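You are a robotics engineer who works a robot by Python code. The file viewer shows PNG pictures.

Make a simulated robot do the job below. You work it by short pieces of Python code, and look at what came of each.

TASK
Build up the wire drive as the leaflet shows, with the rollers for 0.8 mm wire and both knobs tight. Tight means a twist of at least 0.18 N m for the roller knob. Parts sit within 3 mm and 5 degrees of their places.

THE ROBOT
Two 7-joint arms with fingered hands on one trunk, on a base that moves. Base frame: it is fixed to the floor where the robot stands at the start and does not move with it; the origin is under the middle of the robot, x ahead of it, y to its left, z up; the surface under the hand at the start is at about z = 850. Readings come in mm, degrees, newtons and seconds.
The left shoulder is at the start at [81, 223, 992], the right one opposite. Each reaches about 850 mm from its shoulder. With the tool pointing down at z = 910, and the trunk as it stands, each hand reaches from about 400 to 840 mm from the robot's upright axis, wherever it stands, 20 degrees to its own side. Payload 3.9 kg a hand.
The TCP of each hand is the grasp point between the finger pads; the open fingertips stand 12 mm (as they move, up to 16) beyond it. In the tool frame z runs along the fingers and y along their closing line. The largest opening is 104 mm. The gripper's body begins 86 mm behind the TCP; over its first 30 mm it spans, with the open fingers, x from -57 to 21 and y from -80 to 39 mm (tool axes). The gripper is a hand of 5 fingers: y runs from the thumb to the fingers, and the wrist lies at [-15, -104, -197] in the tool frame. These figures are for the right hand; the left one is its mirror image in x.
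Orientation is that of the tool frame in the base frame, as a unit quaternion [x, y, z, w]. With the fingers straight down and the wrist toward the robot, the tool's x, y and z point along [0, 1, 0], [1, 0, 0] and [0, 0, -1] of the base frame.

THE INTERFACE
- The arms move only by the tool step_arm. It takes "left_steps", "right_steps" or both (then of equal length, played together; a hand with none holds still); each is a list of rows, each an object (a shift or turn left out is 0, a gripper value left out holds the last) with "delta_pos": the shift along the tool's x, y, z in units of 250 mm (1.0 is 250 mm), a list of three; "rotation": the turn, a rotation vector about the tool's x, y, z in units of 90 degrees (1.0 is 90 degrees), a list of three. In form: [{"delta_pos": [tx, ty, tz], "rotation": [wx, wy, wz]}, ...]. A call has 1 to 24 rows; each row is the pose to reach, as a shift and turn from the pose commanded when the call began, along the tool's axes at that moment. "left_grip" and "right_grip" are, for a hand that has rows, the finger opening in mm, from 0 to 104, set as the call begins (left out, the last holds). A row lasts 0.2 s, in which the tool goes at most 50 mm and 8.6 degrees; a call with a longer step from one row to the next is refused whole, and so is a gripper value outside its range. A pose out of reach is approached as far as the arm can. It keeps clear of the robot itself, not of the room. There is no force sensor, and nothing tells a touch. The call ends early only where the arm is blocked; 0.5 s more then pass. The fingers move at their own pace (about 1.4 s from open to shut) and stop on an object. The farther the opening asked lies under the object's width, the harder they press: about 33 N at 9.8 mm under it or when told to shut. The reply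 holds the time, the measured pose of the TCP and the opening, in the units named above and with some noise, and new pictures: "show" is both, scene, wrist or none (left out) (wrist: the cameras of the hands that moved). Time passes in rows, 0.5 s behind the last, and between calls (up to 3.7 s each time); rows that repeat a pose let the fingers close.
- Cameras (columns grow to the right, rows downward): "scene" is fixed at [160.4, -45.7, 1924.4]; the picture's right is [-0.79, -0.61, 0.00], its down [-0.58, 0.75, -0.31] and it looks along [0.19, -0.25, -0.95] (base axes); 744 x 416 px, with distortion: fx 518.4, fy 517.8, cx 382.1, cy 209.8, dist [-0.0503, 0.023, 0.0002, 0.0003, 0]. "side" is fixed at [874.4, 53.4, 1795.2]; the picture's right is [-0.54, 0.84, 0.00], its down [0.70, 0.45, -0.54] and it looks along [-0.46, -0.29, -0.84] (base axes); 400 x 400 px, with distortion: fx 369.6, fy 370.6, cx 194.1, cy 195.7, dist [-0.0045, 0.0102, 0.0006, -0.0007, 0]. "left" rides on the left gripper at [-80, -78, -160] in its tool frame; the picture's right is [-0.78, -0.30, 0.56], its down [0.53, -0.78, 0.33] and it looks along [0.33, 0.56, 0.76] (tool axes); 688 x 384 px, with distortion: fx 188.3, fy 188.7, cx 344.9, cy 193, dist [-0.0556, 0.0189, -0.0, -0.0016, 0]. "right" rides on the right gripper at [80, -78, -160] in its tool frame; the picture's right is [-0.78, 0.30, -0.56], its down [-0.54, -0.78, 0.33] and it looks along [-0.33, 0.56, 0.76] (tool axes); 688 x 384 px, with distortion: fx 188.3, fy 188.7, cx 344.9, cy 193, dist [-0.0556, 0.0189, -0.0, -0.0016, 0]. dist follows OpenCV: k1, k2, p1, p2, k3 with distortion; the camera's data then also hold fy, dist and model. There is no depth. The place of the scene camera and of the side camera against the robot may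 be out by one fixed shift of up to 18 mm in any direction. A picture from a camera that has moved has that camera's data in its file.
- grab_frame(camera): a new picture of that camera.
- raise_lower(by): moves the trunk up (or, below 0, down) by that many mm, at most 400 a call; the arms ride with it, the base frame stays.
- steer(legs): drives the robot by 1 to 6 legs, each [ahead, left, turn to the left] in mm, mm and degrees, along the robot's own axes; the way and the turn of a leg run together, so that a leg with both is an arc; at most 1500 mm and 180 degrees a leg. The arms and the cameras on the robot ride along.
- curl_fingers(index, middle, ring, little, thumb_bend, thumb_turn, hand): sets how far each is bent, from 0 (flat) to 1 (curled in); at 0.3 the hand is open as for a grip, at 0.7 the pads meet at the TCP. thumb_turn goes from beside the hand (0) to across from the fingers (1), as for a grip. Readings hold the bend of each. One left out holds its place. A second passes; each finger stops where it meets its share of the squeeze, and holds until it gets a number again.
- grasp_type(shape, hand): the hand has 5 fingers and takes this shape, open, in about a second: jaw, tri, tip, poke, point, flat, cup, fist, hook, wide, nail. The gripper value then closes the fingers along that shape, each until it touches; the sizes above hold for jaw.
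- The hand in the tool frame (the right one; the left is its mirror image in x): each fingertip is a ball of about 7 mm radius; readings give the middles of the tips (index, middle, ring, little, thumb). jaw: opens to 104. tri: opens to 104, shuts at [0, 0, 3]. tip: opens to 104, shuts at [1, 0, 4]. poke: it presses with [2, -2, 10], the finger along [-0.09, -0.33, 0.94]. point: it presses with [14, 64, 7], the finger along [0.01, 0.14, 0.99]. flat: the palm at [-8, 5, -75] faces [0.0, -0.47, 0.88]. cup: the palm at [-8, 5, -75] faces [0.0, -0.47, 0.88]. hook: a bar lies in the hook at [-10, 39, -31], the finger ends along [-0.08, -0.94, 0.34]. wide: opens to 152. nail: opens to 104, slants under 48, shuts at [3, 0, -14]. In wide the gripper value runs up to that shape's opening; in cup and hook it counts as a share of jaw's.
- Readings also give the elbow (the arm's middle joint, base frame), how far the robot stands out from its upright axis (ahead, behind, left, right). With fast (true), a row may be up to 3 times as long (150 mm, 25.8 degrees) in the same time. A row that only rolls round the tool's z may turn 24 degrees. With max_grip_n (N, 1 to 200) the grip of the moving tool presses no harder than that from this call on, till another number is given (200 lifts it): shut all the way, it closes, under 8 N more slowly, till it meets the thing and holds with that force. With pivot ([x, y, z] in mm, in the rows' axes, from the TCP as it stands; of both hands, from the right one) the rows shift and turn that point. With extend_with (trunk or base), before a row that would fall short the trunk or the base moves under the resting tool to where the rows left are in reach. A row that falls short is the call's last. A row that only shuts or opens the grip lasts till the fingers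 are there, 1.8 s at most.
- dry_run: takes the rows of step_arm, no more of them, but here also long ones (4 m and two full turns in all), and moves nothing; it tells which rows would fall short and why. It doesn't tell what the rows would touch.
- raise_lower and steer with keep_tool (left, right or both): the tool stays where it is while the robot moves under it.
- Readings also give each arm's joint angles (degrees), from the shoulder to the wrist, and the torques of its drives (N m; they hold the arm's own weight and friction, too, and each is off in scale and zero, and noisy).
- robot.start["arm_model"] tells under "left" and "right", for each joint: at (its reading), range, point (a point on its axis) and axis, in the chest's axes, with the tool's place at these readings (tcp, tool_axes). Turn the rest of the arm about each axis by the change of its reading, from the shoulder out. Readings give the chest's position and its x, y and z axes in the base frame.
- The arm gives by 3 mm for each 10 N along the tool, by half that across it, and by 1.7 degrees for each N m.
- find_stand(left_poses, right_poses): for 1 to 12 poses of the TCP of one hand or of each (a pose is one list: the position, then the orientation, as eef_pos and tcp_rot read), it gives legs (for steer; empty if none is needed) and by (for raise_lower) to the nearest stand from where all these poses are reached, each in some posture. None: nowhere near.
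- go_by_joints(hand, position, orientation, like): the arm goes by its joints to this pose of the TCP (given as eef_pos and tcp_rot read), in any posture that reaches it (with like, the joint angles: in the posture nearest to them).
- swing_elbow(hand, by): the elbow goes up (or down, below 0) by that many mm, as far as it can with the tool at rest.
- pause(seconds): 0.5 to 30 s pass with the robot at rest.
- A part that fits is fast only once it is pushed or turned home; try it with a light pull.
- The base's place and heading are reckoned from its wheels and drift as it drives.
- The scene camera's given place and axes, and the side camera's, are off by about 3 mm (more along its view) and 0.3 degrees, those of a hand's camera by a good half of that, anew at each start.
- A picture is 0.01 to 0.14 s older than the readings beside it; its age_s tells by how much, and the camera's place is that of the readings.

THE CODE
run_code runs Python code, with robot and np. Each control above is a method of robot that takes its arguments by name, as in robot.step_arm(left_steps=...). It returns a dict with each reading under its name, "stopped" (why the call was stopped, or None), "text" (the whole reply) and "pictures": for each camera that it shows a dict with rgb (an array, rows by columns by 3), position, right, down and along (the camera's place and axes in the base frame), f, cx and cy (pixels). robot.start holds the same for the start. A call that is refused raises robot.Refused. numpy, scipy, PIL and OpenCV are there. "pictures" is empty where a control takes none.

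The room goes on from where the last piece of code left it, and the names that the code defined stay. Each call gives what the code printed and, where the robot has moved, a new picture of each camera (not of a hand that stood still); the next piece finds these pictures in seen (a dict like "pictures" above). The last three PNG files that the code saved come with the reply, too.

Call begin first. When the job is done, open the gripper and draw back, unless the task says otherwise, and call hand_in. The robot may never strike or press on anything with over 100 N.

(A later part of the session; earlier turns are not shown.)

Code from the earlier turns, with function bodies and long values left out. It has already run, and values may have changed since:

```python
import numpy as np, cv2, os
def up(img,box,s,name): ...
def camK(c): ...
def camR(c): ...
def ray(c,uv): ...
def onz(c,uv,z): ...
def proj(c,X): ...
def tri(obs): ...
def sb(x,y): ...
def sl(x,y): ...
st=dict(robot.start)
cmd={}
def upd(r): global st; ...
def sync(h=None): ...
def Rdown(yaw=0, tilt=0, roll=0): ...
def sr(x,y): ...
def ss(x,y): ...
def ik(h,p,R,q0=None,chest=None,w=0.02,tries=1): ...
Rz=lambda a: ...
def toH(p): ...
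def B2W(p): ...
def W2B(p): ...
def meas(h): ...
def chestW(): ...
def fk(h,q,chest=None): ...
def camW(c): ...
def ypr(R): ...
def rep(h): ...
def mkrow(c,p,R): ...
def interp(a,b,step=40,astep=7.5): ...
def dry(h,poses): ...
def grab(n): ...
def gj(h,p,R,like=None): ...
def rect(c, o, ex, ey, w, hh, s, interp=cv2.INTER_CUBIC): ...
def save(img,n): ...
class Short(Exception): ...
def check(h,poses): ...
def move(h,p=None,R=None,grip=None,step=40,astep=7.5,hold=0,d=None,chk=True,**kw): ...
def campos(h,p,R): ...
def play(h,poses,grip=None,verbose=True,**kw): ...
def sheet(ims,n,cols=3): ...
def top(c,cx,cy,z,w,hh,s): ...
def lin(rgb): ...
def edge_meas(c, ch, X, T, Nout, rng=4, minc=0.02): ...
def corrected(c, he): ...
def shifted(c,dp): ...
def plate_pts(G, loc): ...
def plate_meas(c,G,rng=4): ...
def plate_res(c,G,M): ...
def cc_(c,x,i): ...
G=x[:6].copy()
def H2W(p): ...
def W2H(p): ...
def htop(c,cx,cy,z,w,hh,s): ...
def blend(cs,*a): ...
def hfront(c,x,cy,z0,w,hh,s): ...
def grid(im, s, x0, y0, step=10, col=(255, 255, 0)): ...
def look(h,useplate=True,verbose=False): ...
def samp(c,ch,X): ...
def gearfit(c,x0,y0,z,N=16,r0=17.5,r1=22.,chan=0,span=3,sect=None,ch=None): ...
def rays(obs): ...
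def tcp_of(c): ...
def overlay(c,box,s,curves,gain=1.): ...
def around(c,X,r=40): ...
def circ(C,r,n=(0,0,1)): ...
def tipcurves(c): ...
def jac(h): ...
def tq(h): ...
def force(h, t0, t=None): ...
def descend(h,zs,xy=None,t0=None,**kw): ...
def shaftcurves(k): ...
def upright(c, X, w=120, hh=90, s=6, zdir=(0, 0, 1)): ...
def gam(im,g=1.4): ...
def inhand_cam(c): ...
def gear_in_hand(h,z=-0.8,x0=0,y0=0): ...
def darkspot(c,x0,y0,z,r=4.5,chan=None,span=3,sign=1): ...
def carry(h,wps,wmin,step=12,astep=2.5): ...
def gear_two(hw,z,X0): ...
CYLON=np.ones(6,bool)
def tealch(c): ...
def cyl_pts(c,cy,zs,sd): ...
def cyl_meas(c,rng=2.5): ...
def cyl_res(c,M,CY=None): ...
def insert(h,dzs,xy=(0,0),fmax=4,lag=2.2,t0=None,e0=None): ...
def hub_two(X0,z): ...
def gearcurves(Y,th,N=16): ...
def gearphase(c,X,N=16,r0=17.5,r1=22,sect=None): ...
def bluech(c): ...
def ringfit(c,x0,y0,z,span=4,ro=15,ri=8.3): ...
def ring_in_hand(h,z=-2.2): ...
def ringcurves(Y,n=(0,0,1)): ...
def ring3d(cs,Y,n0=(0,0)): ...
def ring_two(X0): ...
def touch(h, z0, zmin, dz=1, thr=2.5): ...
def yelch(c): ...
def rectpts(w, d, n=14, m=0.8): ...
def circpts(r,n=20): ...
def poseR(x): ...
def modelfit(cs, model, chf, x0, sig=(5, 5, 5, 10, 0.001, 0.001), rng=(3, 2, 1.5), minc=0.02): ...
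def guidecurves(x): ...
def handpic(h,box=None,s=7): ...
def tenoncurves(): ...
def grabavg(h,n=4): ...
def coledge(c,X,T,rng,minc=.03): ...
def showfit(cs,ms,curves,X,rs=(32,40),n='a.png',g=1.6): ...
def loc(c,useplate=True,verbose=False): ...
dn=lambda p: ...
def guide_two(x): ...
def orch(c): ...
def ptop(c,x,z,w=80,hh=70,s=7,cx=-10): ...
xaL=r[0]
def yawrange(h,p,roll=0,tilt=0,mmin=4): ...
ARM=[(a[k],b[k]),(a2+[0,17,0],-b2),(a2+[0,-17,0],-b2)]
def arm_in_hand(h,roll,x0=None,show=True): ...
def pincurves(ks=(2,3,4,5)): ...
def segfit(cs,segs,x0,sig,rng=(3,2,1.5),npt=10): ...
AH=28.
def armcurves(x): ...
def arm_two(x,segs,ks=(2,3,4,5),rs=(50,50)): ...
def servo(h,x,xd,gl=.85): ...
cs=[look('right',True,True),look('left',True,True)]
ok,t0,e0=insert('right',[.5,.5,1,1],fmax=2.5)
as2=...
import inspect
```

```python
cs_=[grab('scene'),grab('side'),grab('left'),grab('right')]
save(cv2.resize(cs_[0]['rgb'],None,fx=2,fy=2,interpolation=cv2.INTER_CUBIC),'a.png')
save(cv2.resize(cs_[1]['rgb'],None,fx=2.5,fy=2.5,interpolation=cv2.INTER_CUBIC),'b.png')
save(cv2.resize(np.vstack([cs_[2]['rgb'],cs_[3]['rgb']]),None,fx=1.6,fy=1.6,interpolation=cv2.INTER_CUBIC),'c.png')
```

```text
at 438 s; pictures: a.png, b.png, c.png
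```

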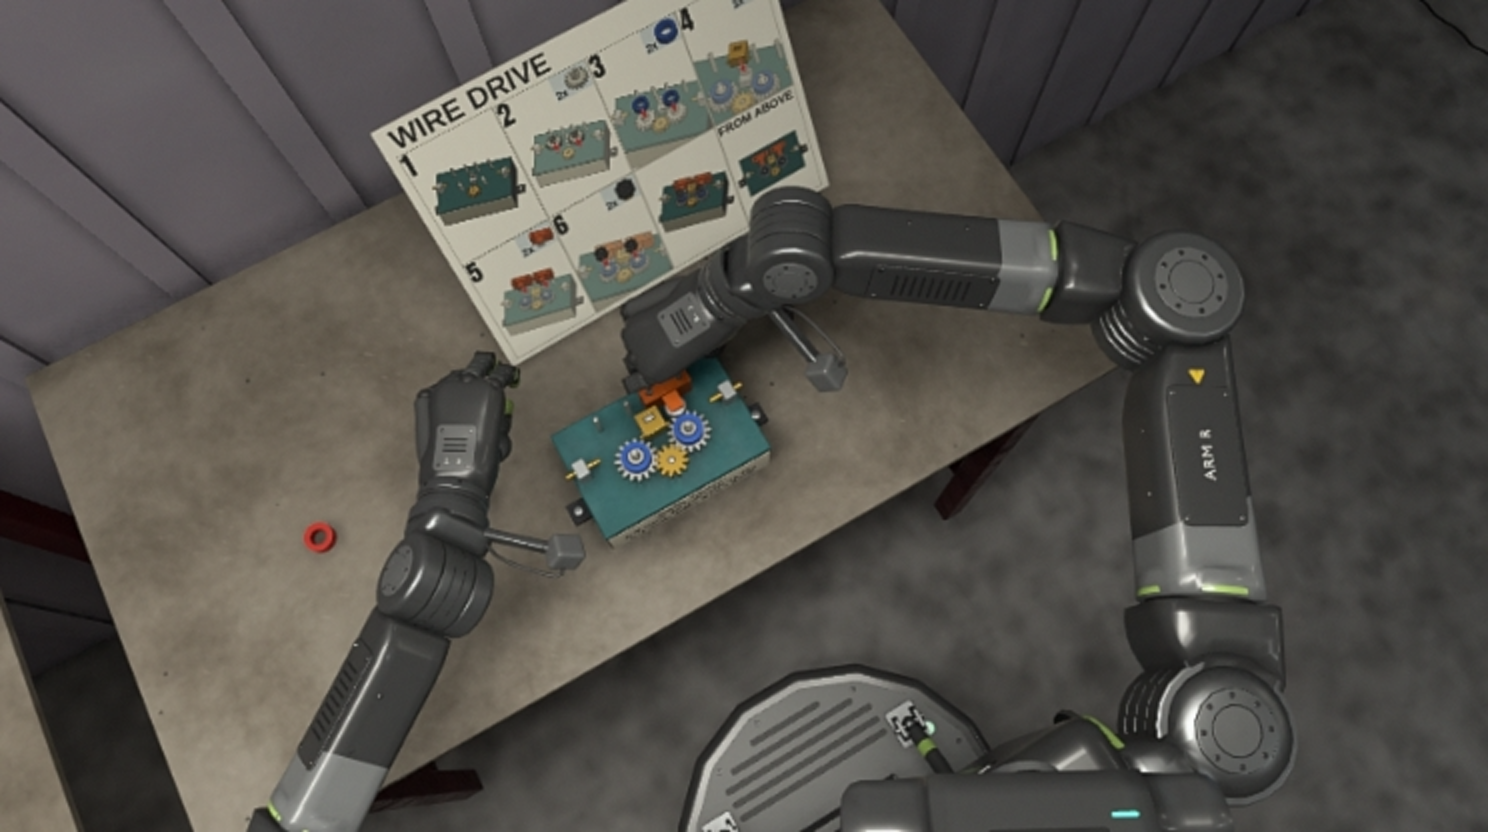

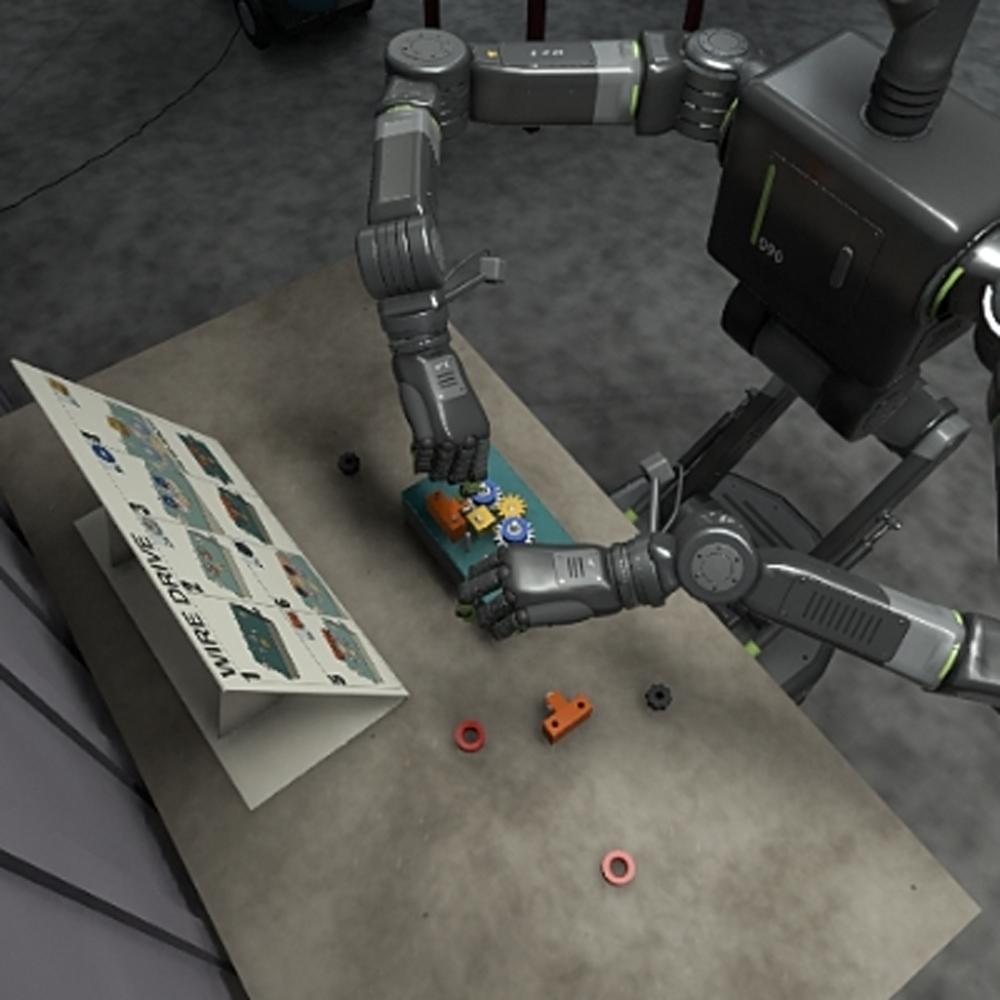

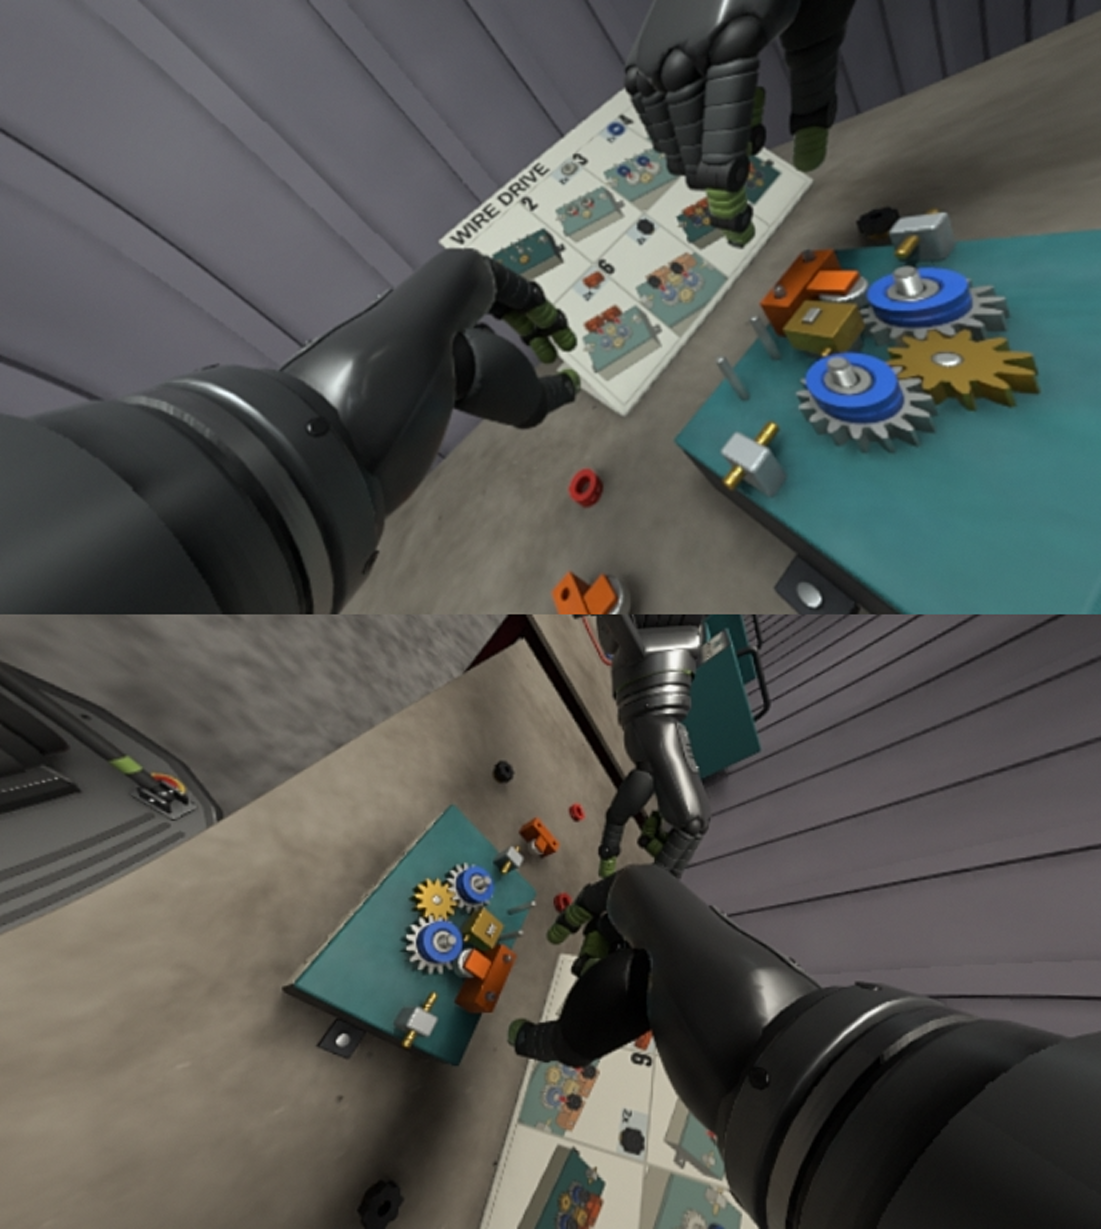

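```python
move('right',(540,-110,1010),Rdown(60,10,-7))
move('right',(575,-120,985),Rdown(30,35),grip=10)
c=loc(grabavg('right',3),True,True);cl=loc(grabavg('left',3),True,True)
X=H2W((41,-30,15))
sheet([gam(upright(c,X,100,80,8),1.6) if False else upright(c,X,100,80,8),upright(cl,X,100,80,8)],'a.png',2)
```

```text
right t 440.1 pos [ 541.73 -110.47 1009.4 ] ytr [60.07 10.38 -6.57] err [ 1.73 -0.47 -0.6 ] [0.55 0.18 0.11] w 56.1 q [ 97.  49. -90.  99.  96. -45. -13.] stop None
right t 441.9 pos [ 574.11 -118.26  984.5 ] ytr [29.89 35.23  0.06] err [-0.89  1.74 -0.5 ] [ 0.16 -0.17 -0.11] w 8.4 q [ 70.  54. -74. 112.  25. -32.  55.] stop None
loc right (73, 24, 3) [ 0.73  0.65 -0.82 -0.04  0.06  0.06] sd [0.21 0.22 0.28] pts [[-0.11, -0.2], [0.01, -0.1], [0.33, 0.17]] pinion -0.0
loc left (60, 50, 3) [-1.32 -0.4  -0.56  0.16  0.06  0.15] sd [0.3  0.25 0.31] pts [[0.02, -0.16], [0.11, 0.1], [-0.1, -0.24]] pinion -0.2
at 442 s; pictures: scene, right, side, a.png
```

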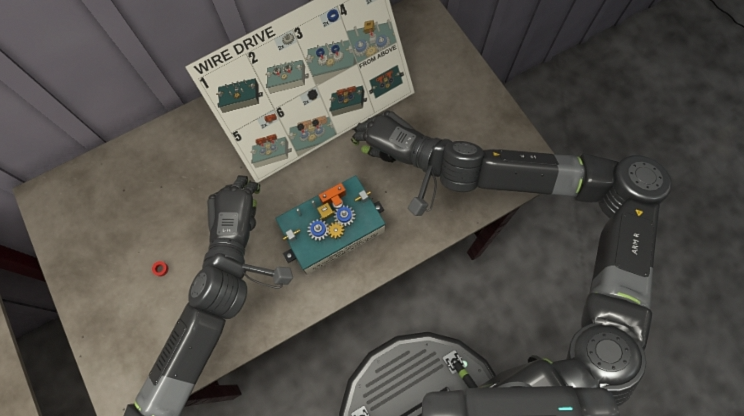

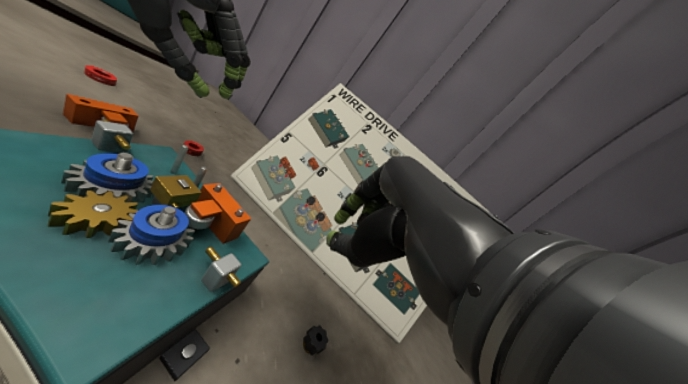

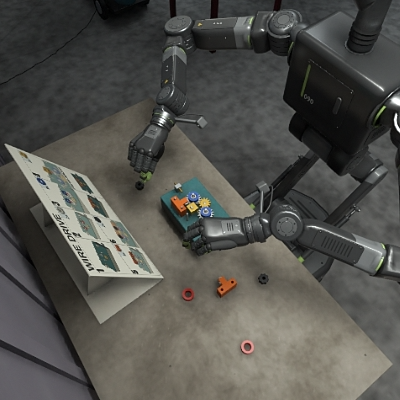

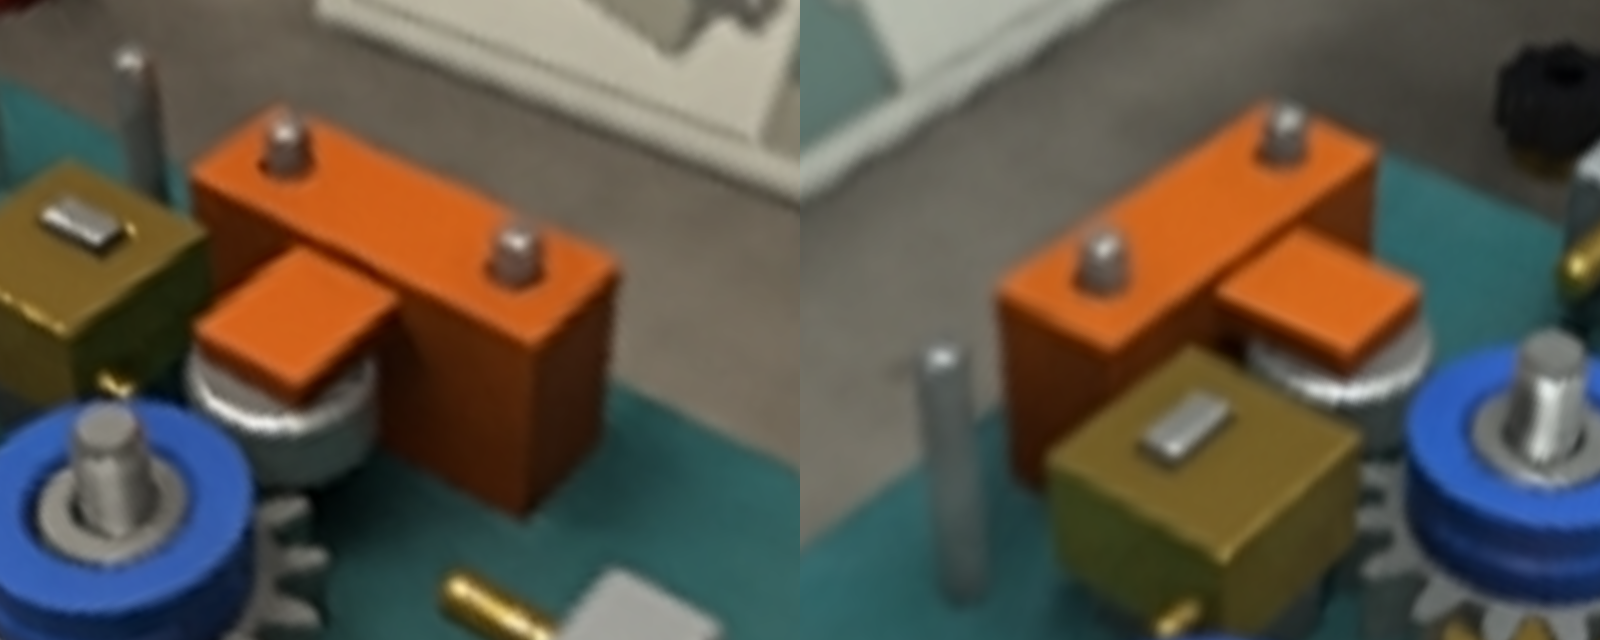

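```python
cs=[c,cl]
x=np.r_[H2W((41,-29.85,30)),G[3],0,0]
topsegs=[[((9,26,0),(9,-10,0)),((-9,-26,0),(9,-26,0)),((-9,26,0),(9,26,0)),((-9,-26,0),(-9,26,0))],[((9,26,0),(9,-10,0)),((-9,-26,0),(9,-26,0)),((-9,26,0),(9,26,0)),((-9,-26,0),(-9,26,0))]]
x,ms=segfit(cs,topsegs,x,(3,3,3,4,2,2))
R=poseR(x)
for hh in (28,29,30,31):
    out=[]
    for A,B in [((-9,-26,-hh),(-9,-14,-hh)),((-9,-26,-hh),(9,-26,-hh))]:
        u=np.linspace(.15,.85,8)[:,None];Pm=np.array(A)+(np.array(B)-np.array(A))*u;T=np.tile(np.subtract(B,A)/np.linalg.norm(np.subtract(B,A)),(8,1))
        uv,nn,ok=coledge(c,R.apply(Pm)+x[:3],R.apply(T),3)
        out.append(((proj(c,R.apply(Pm)+x[:3])-uv)*nn).sum(1)[ok].mean().round(2))
    print(hh,out)
AH=30
showfit(cs,ms,pincurves((2,3,4,5))+armcurves(x),x[:3]-[0,0,15],(40,40))
```

```text
segfit H [ 40.98 -29.43  31.35] yaw -0.14 lean [-0.53  0.47] scale [1.2 0. ] [0. 0.] n [37, 39] med 0.09 sd [0.13 0.09 0.1  0.4  0.55 0.22]
28 [np.float64(0.72), np.float64(-0.18)]
29 [np.float64(-0.04), np.float64(0.25)]
30 [np.float64(-0.79), np.float64(0.68)]
31 [np.float64(-1.54), np.float64(1.11)]
at 442 s; pictures: a.png
```

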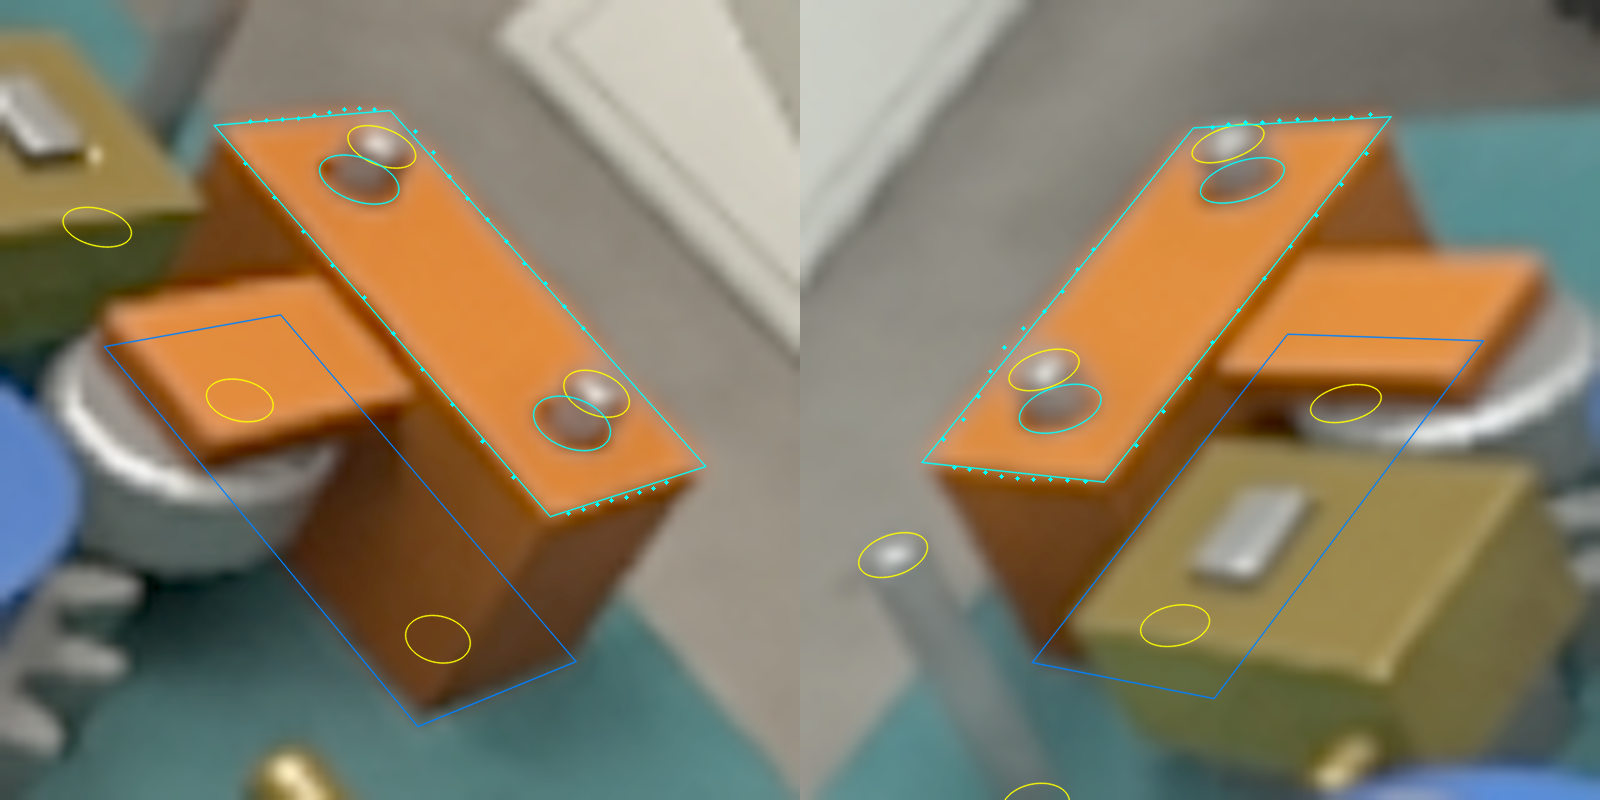

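```python
print(yawrange('right',H2W((41,-30,45))))
move('right',(560,-90,1010),Rdown(30,15))
upd(robot.grasp_type(shape='poke',hand='right'))
print(st['right_fingertips'],st['right_width'])
Rk=Rdown(45,-10)
tip=np.array(st['right_fingertips'][0]);print(Rk.apply(st['right_fingertips']))
pk=H2W((41,-29.7,31+7+22))-Rk.apply(tip)
move('right',pk+[0,0,25],Rk)
move('right',pk,Rk,step=12)
cl=look('left',True,True);cr=look('right',True,True)
X=H2W((41,-30,40))
sheet([gam(upright(cr,X,140,120,5.5)),gam(upright(cl,X,140,120,5.5))],'a.png',2)
```

```text
[(150, [91.0, 1.0, -85.0, 30.0, 118.0, -109.0, -115.0]), (-100, [105.0, -8.0, -117.0, 51.0, 101.0, -109.0, 153.0])]
right t 443.0 pos [ 559.47  -88.38 1008.6 ] ytr [30.13 15.02  0.44] err [-0.53  1.62 -1.4 ] [0.39 0.21 0.13] w 10.8 q [ 91.  46. -84. 107.  59. -52.  42.] stop None
[[2.5, -4.6, 1.8], [-9.0, -3.3, -45.3], [-25.2, -6.8, -49.0], [-38.2, -8.4, -55.9], [14.8, 3.1, -36.1]] 0.0
[[ -5.19  -1.66  -0.97]
 [  9.63  -3.1   45.18]
 [ 19.1  -16.54  49.44]
 [ 28.03 -26.    56.51]
 [ -3.87  17.06  35.01]]
right t 446.0 pos [535.87 -24.24 993.3 ] ytr [44.86 -9.86  0.31] err [-1.03  1.27 -0.87] [ 0.32  0.12 -0.14] w 0.0 q [ 98.  25. -87.  86.  86. -69.  17.] stop None
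right t 447.1 pos [535.87 -24.24 969.8 ] ytr [44.86 -9.86  0.31] err [-1.03  1.27  0.63] [ 0.32  0.12 -0.14] w 0.0 q [ 95.  26. -88.  86.  84. -67.  17.] stop None
loc left (60, 52, 3) [-1.33 -0.26 -0.58  0.14  0.07  0.14] sd [0.32 0.24 0.32] pts [[0.05, -0.19], [0.08, 0.07], [-0.15, -0.27]] pinion -0.1
loc right (177, 64, 3) [ 1.08 -1.44 -0.58 -0.01  0.01 -0.04] sd [0.26 0.25 0.16] pts [[-0.16, -0.06], [0.08, -0.16], [0.32, -0.0]] pinion 0.1
at 447 s; pictures: scene, right, side, a.png
```

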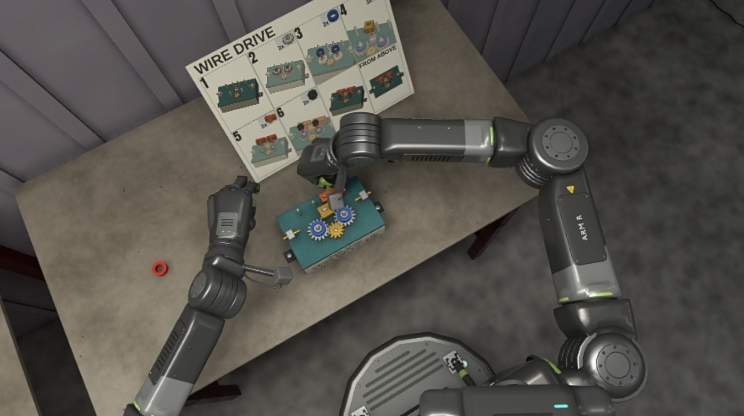

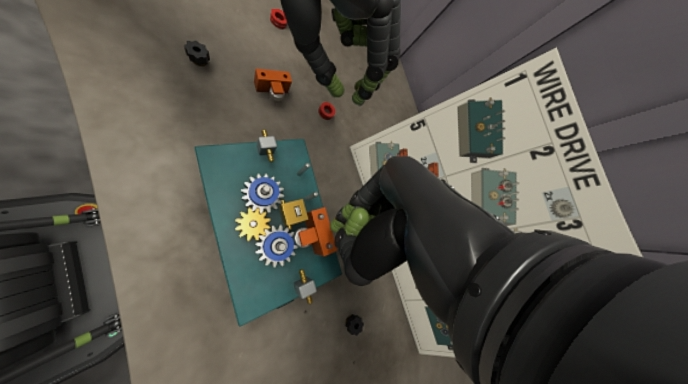

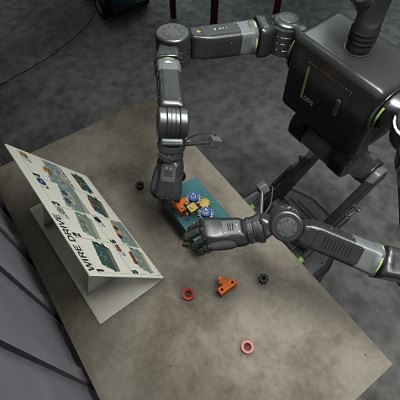

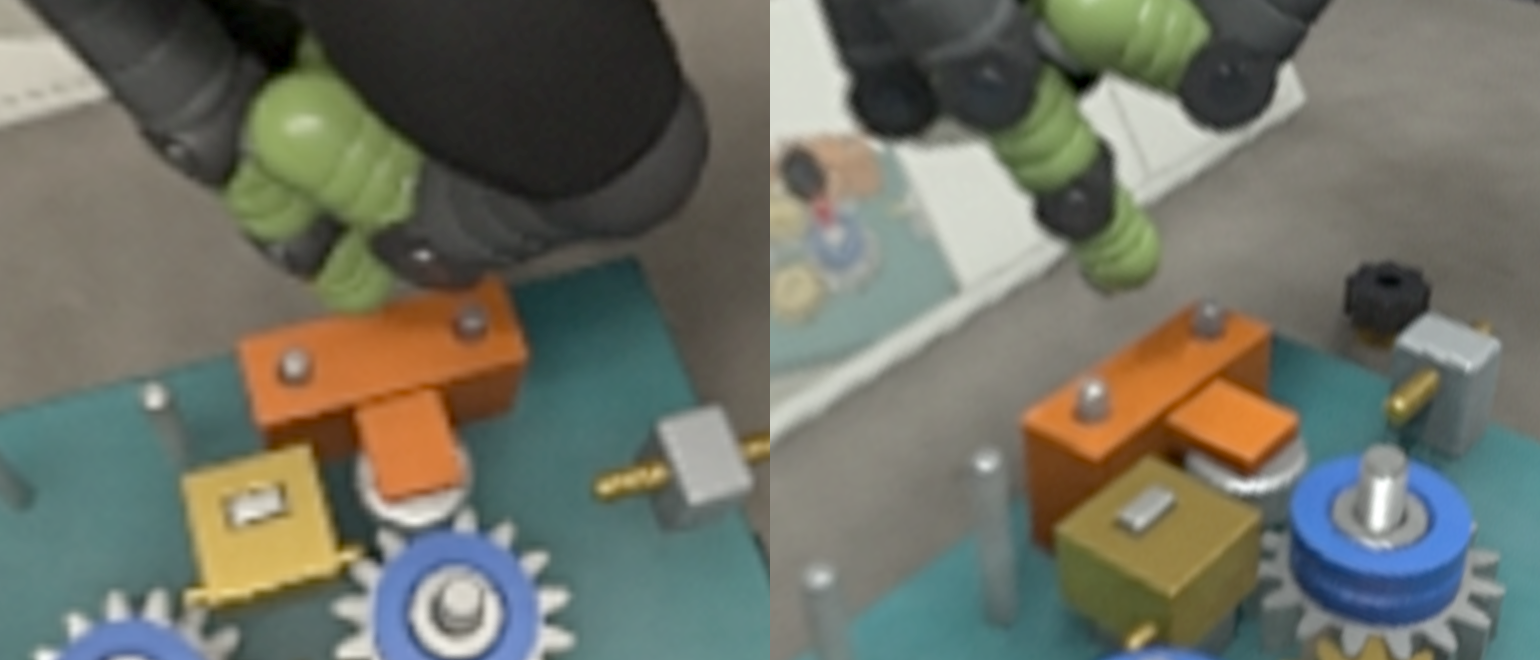

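```python
p,R=tcp_of(cr);X=p+R.apply(st['right_fingertips'][0]);print('tip H',W2H(X))
off=H2W((41,-29.6,0))[:2]-X[:2];print(off)
move('right',d=(off[0],off[1],-16),step=6)
cr=look('right',True,True);p,R=tcp_of(cr);X=p+R.apply(st['right_fingertips'][0]);print('tip H',W2H(X))
t0=tq('right');
for i in range(12):
    move('right',d=(0,0,-1.2),step=2,verbose=False)
    if i==0:t0=(t0+tq('right'))/2
    F=force('right',t0);X=meas('right')[0]+meas('right')[1].apply(st['right_fingertips'][0])
    print(round(W2H(cmd['right'][0])[2],1),'tip',W2H(X).round(1),'F',F.round(1),st['right_fingertips'][0])
    if -F[2]>9:break
cl2=loc(grabavg('left',3),True,True)
x2,ms=segfit([cl2],topsegs[1:],x,(.05,.05,3,.1,.1,.1))
x1,ms=segfit([cl],topsegs[1:],x,(.05,.05,3,.1,.1,.1))
X=H2W((41,-30,25))
sheet([gam(upright(cl,X,100,80,8)),gam(upright(cl2,X,100,80,8))],'a.png',2)
```

```text
tip H [ 44.54 -24.69  56.9 ]
[-3.5  -4.94]
right t 448.1 pos [532.47 -28.87 953.4 ] ytr [44.86 -9.86  0.31] err [-0.92  1.57  0.23] [ 0.32  0.12 -0.14] w 0.0 q [ 94.  27. -88.  88.  82. -66.  18.] stop None
loc right (174, 64, 3) [-0.58 -1.54 -0.96  0.02  0.05 -0.03] sd [0.29 0.24 0.15] pts [[-0.19, 0.07], [0.15, -0.17], [0.34, -0.04]] pinion 0.1
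tip H [ 40.46 -29.4   40.77]
43.8 tip [ 39.8 -28.6  39.7] F [-0.3 -0.3  0.4] [2.3, 1.2, 3.0]
42.6 tip [ 39.1 -30.3  39.1] F [ 0.5 -0.8 -1.3] [1.9, -0.7, 3.6]
41.4 tip [ 39.2 -29.1  40.1] F [ 0.3 -1.  -3.5] [3.0, -1.1, 2.9]
40.2 tip [ 39.2 -29.   40. ] F [-1.7 -1.3 -4.7] [3.0, -1.1, 2.9]
39.0 tip [ 39.1 -30.2  39.8] F [-1.1 -0.4 -5.7] [2.6, -1.3, 2.1]
37.8 tip [ 39.7 -29.8  39.3] F [-0.5 -0.3 -9.9] [2.4, -0.4, 2.9]
loc left (56, 52, 3) [-1.32 -0.33 -0.59  0.13  0.06  0.12] sd [0.3  0.25 0.31] pts [[0.09, -0.17], [0.09, 0.06], [-0.18, -0.25]] pinion -0.1
segfit H [ 40.98 -29.43  30.56] yaw -0.17 lean [-0.54  0.42] scale [-0.78  0.  ] [0.] n [34] med 0.18 sd [0.05 0.05 0.15 0.11 0.1  0.15]
segfit H [ 40.99 -29.42  30.87] yaw -0.15 lean [-0.53  0.45] scale [-0.18  0.  ] [0.] n [34] med 0.12 sd [0.06 0.05 0.13 0.1  0.1  0.1 ]
at 451 s; pictures: scene, right, side, a.png
```

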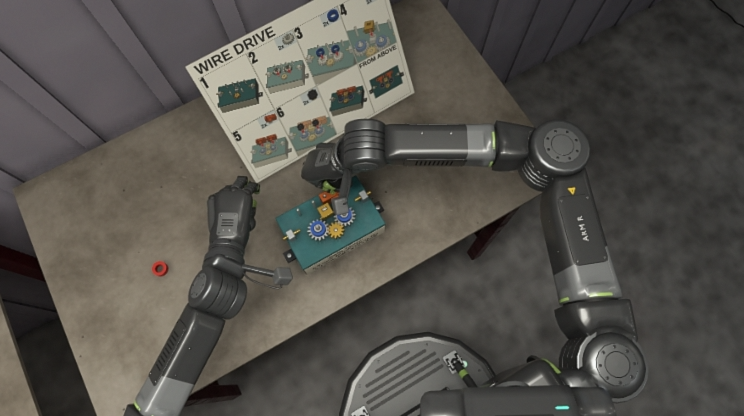

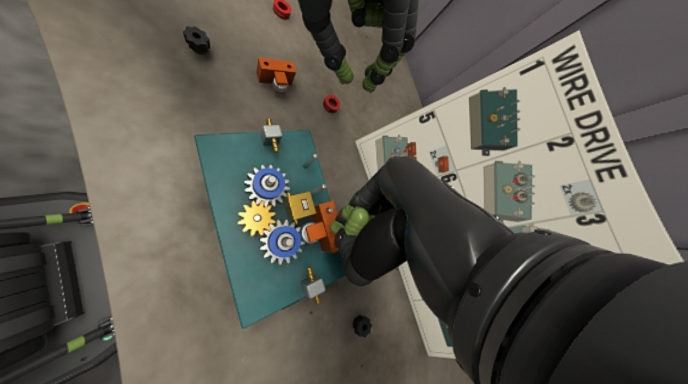

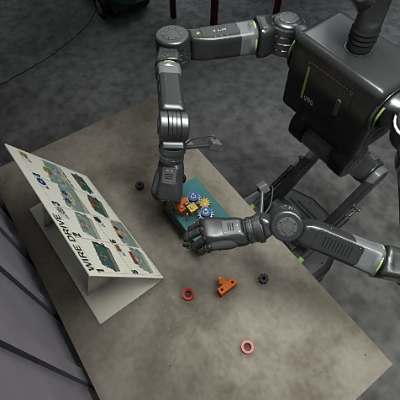

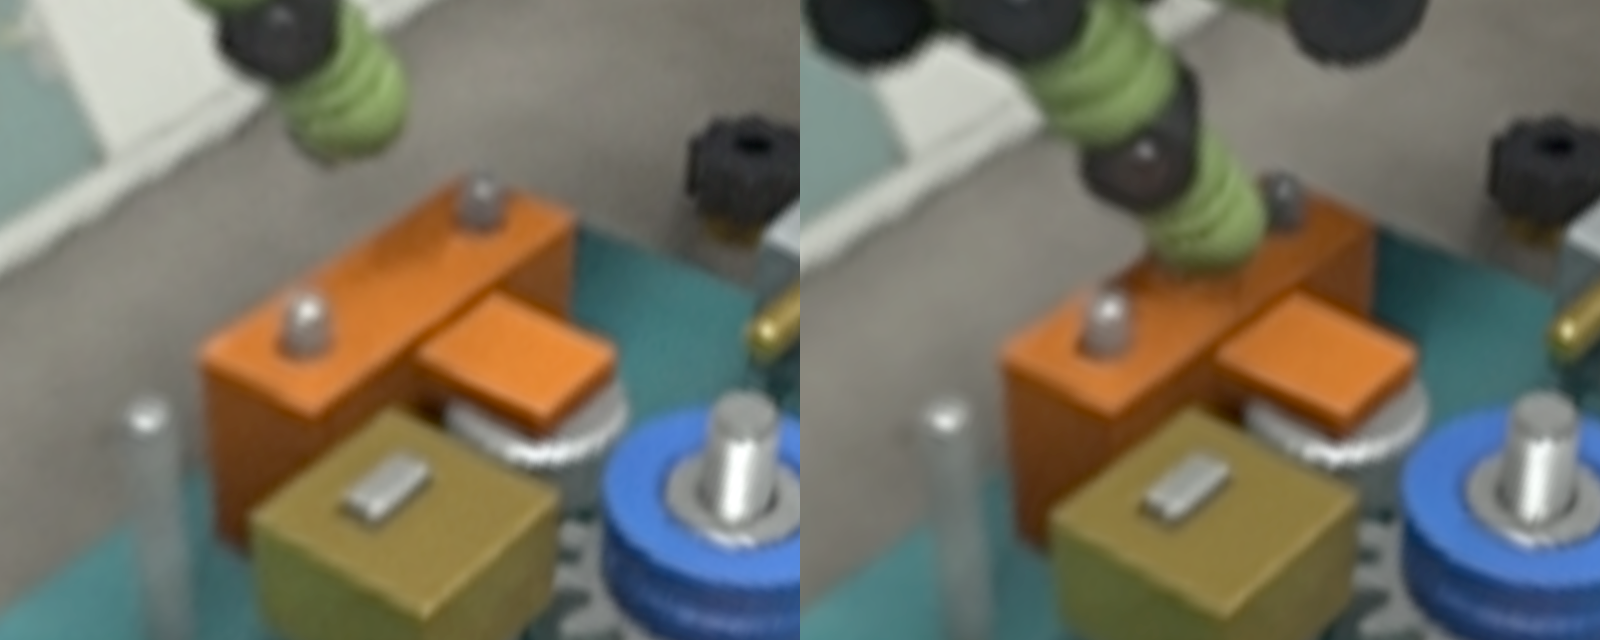

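```python
for i in range(6):
    move('right',d=(0,0,-1.2),step=2,verbose=False)
    F=force('right',t0);X=meas('right')[0]+meas('right')[1].apply(st['right_fingertips'][0])
    print(round(W2H(cmd['right'][0])[2],1),'tip',W2H(X).round(1),'F',F.round(1),st['right_fingertips'][0])
    if -F[2]>18:break
cl3=loc(grabavg('left',3),True,True)
x2,ms=segfit([cl3],topsegs[1:],x,(.05,.05,3,.1,.1,.1))
move('right',d=(0,0,30),step=8)
cl4=loc(grabavg('left',3),True,True)
x2,ms=segfit([cl4],topsegs[1:],x,(.05,.05,3,.1,.1,.1))
X=H2W((41,-30,25))
sheet([gam(upright(cl3,X,100,80,8)),gam(upright(cl4,X,100,80,8))],'a.png',2)
```

```text
36.6 tip [ 39.3 -29.3  40. ] F [ -0.1   1.3 -11.4] [3.1, -1.0, 1.7]
35.4 tip [ 41.  -28.7  39.7] F [ -0.6   0.8 -13.4] [3.1, -0.7, 2.4]
34.2 tip [ 39.6 -28.7  38.9] F [  0.3   1.  -14.5] [3.8, -0.4, 3.6]
33.0 tip [ 40.5 -29.1  40.4] F [  0.8   1.8 -16.9] [2.9, -0.3, 2.1]
31.8 tip [ 40.5 -29.1  40.4] F [  0.6   2.2 -20.3] [2.9, -0.3, 2.1]
loc left (57, 52, 3) [ 1.44 -0.5  -0.52  0.14  0.03  0.12] sd [0.27 0.25 0.29] pts [[0.03, -0.21], [0.05, 0.05], [-0.1, -0.26]] pinion -0.1
segfit H [ 40.99 -29.42  30.6 ] yaw -0.16 lean [-0.54  0.43] scale [-1.01  0.  ] [0.] n [34] med 0.16 sd [0.05 0.05 0.14 0.1  0.1  0.12]
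right t 454.9 pos [532.39 -28.15 968.9 ] ytr [44.97 -9.9   0.16] err [-1.01  2.3  -1.07] [ 0.19  0.04 -0.03] w 0.0 q [ 96.  27. -88.  88.  84. -67.  18.] stop None
loc left (59, 50, 3) [ 0.55 -0.62 -1.36  0.09  0.    0.06] sd [0.23 0.23 0.28] pts [[-0.04, -0.18], [0.13, 0.14], [-0.11, -0.22]] pinion -0.1
segfit H [ 40.99 -29.42  30.74] yaw -0.16 lean [-0.53  0.43] scale [-0.5  0. ] [0.] n [33] med 0.14 sd [0.06 0.05 0.14 0.1  0.1  0.13]
at 455 s; pictures: scene, right, side, a.png
```

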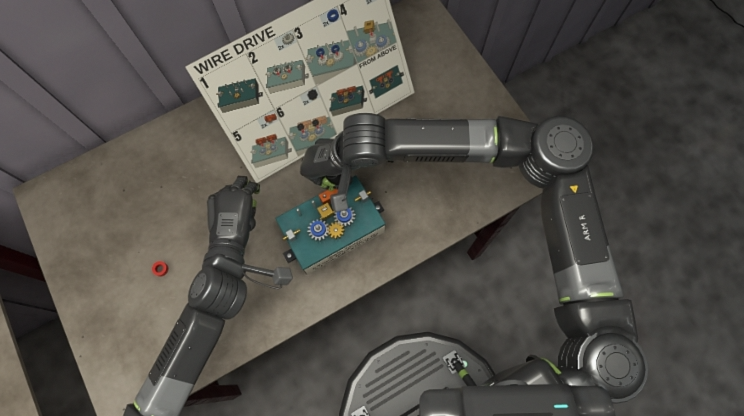

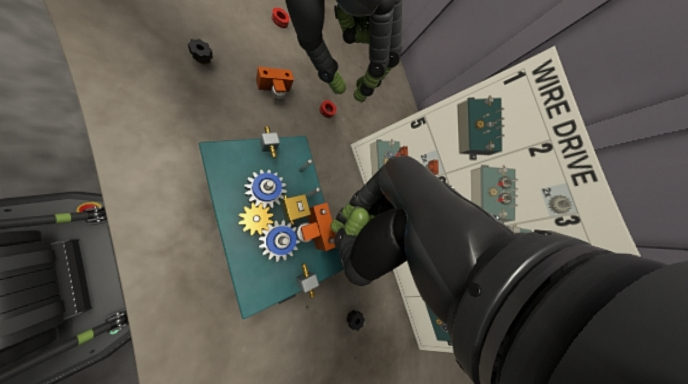

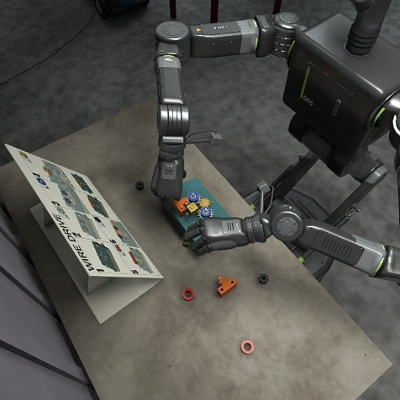

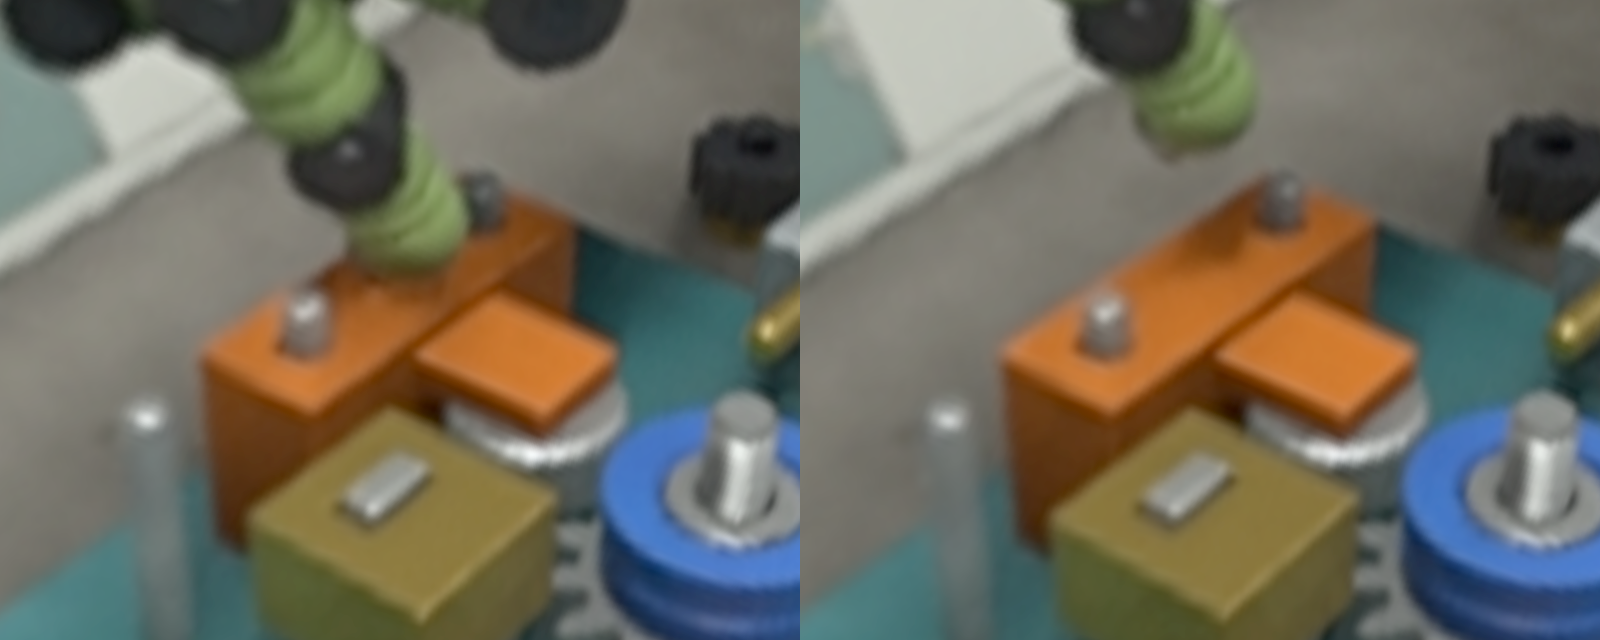

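```python
move('right',(545,-70,1015),Rdown(40,5))
move('right',(570,-150,980),Rdown(30,35))
upd(robot.grasp_type(shape='tri',hand='right'));move('right',grip=10,hold=2)
move('left',(560,190,985),Rdown(-10,10))
upd(robot.grasp_type(shape='tip',hand='left'))
move('left',(545,214,930),Rdown(1.5),grip=68)
c=look('left',True,True)
print(xaL)
xa=np.r_[xaL[:2],880.5,xaL[3],0,0]
r=modelfit([c],ARM,orch,xa,sig=(5,5,1e-3,10,1e-3,1e-3));print(r)
xa=r[0]
sheet([overlay(c,around(c,xa[:3],45),8,armcurves(xa)+tipcurves(c),1.5)],'a.png',1)
```

```text
right t 456.0 pos [ 544.95  -69.04 1014.7 ] ytr [40.16  5.4   0.38] err [-0.05  0.96 -0.3 ] [ 0.55 -0.06  0.16] w 0.0 q [ 95.  40. -84. 100.  77. -58.  24.] stop None
right t 457.5 pos [ 568.95 -148.91  978.5 ] ytr [29.91 35.19  0.65] err [-1.05  1.09 -1.5 ] [ 0.66  0.16 -0.09] w 0.0 q [ 68.  59. -73. 112.  28. -28.  53.] stop None
right t 460.9 pos [ 568.82 -148.86  978.6 ] ytr [29.73 35.11  0.63] err [-1.18  1.14 -1.4 ] [ 0.6   0.22 -0.27] w 10.7 q [ 68.  59. -73. 112.  28. -28.  53.] stop None
left t 462.2 pos [558.81 188.91 986.5 ] ytr [-9.96 10.11 -0.2 ] err [-1.19 -1.09  1.5 ] [-0.22 -0.07  0.05] w 10.8 q [  78.   49.  -69.  108. -131.   69. -131.] stop None
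left t 464.4 pos [543.82 212.81 932.2 ] ytr [ 1.52  0.41 -0.01] err [-1.18 -1.19  2.2 ] [ 0.   -0.41  0.02] w 69.3 q [  76.   48.  -72.  106. -131.   77. -122.] stop None
loc left (44, 54, 0) [-0.85 -0.    0.43  0.02  0.01 -0.  ] sd [0.25 0.25 0.2 ] pts [] pinion None
[545.16 216.38 878.3   91.53   0.     0.  ]
(array([543.87, 216.45, 880.5 ,  91.68,   0.  ,   0.  ]), [50, 20, 20], array([-0.  ,  1.  ,  1.23]), np.float64(0.07750211359141077))
at 464 s; pictures: scene, right, left, side, a.png
```

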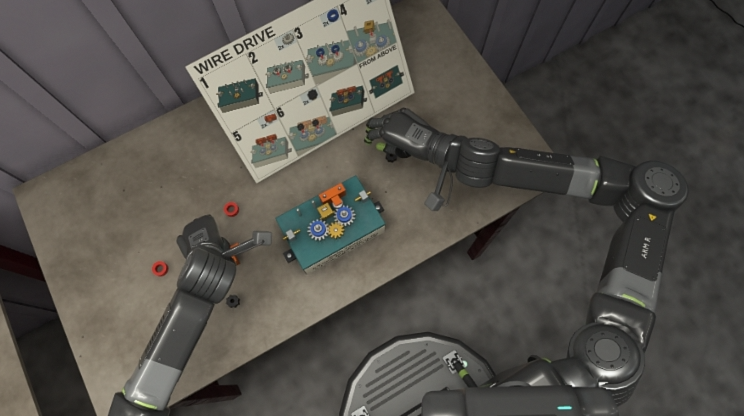

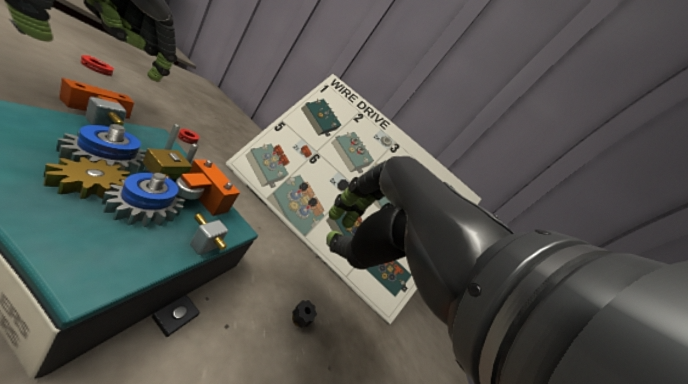

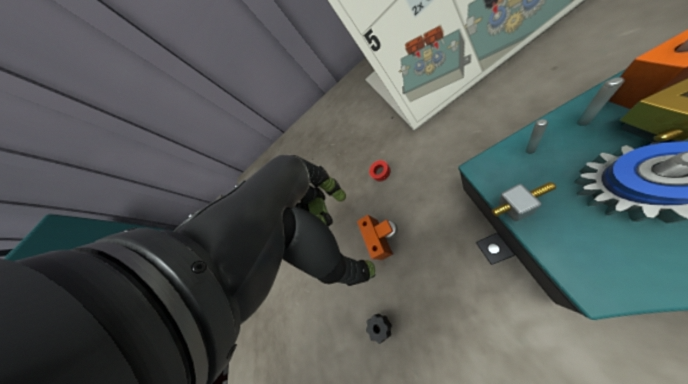

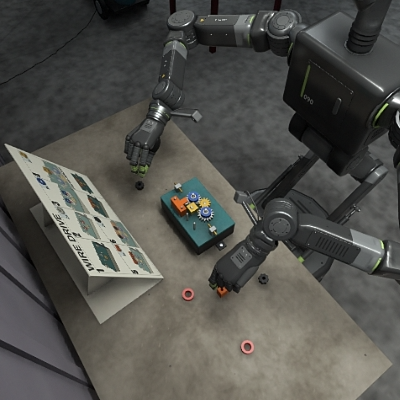

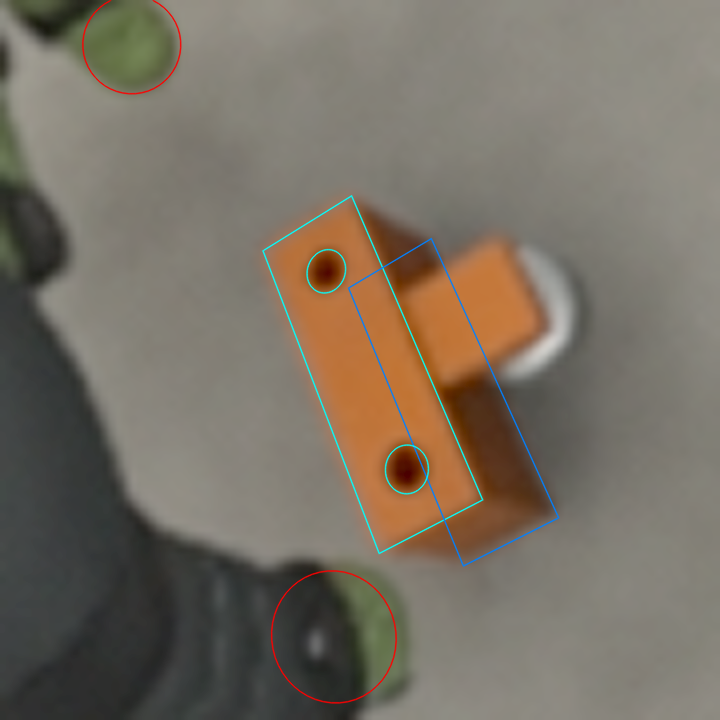

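```python
print(st['left_fingertips'],tcp_of(c)[0],cmd['left'][0],ypr(tcp_of(c)[1]))
off=cmd['left'][0]-tcp_of(c)[0]
Rp=poseR(xa);tg=xa[:3]+Rp.apply([-2.5,0,0]);print(tg)
move('left',np.r_[tg[:2]+off[:2],897+off[2]],Rdown(1.7),step=12)
c=look('left',True,True)
r=modelfit([c],ARM,orch,xa,sig=(5,5,1e-3,10,1e-3,1e-3));print(r);xa=r[0]
p,R=tcp_of(c);print(p,[ (poseR(xa).inv().apply(p+R.apply(st['left_fingertips'][i])-xa[:3])).round(1) for i in (0,1,4)])
sheet([overlay(c,around(c,xa[:3],50),8,armcurves(xa)+tipcurves(c),1.5)],'a.png',1)
```

```text
[[-0.6, 40.8, 3.6], [8.1, -3.7, -46.7], [25.0, -7.1, -55.1], [36.3, -7.8, -62.4], [0.5, -43.8, 3.1]] [543.28 212.73 931.88] [545. 214. 930.] [1.52 0.37 0.1 ]
[543.95 213.95 880.5 ]
left t 465.4 pos [544.49 214.06 897.9 ] ytr [1.94 0.22 0.12] err [-1.17 -1.16  2.78] [ 0.13 -0.22  0.24] w 68.3 q [  72.   47.  -73.  104. -135.   74. -121.] stop None
loc left (61, 48, 0) [-0.91  0.61 -0.22  0.03 -0.01  0.03] sd [0.21 0.18 0.21] pts [] pinion None
(array([543.98, 216.29, 880.5 ,  91.77,   0.  ,   0.  ]), [50, 20, 20], array([-0.1 ,  0.84,  1.03]), np.float64(0.08916409910991958))
[545.1  214.05 897.95] [array([ -2.2, -41.9,  13.4]), array([ 5.8,  2.9, 64.1]), array([-2.2, 41. , 14.4])]
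at 465 s; pictures: scene, left, side, a.png
```

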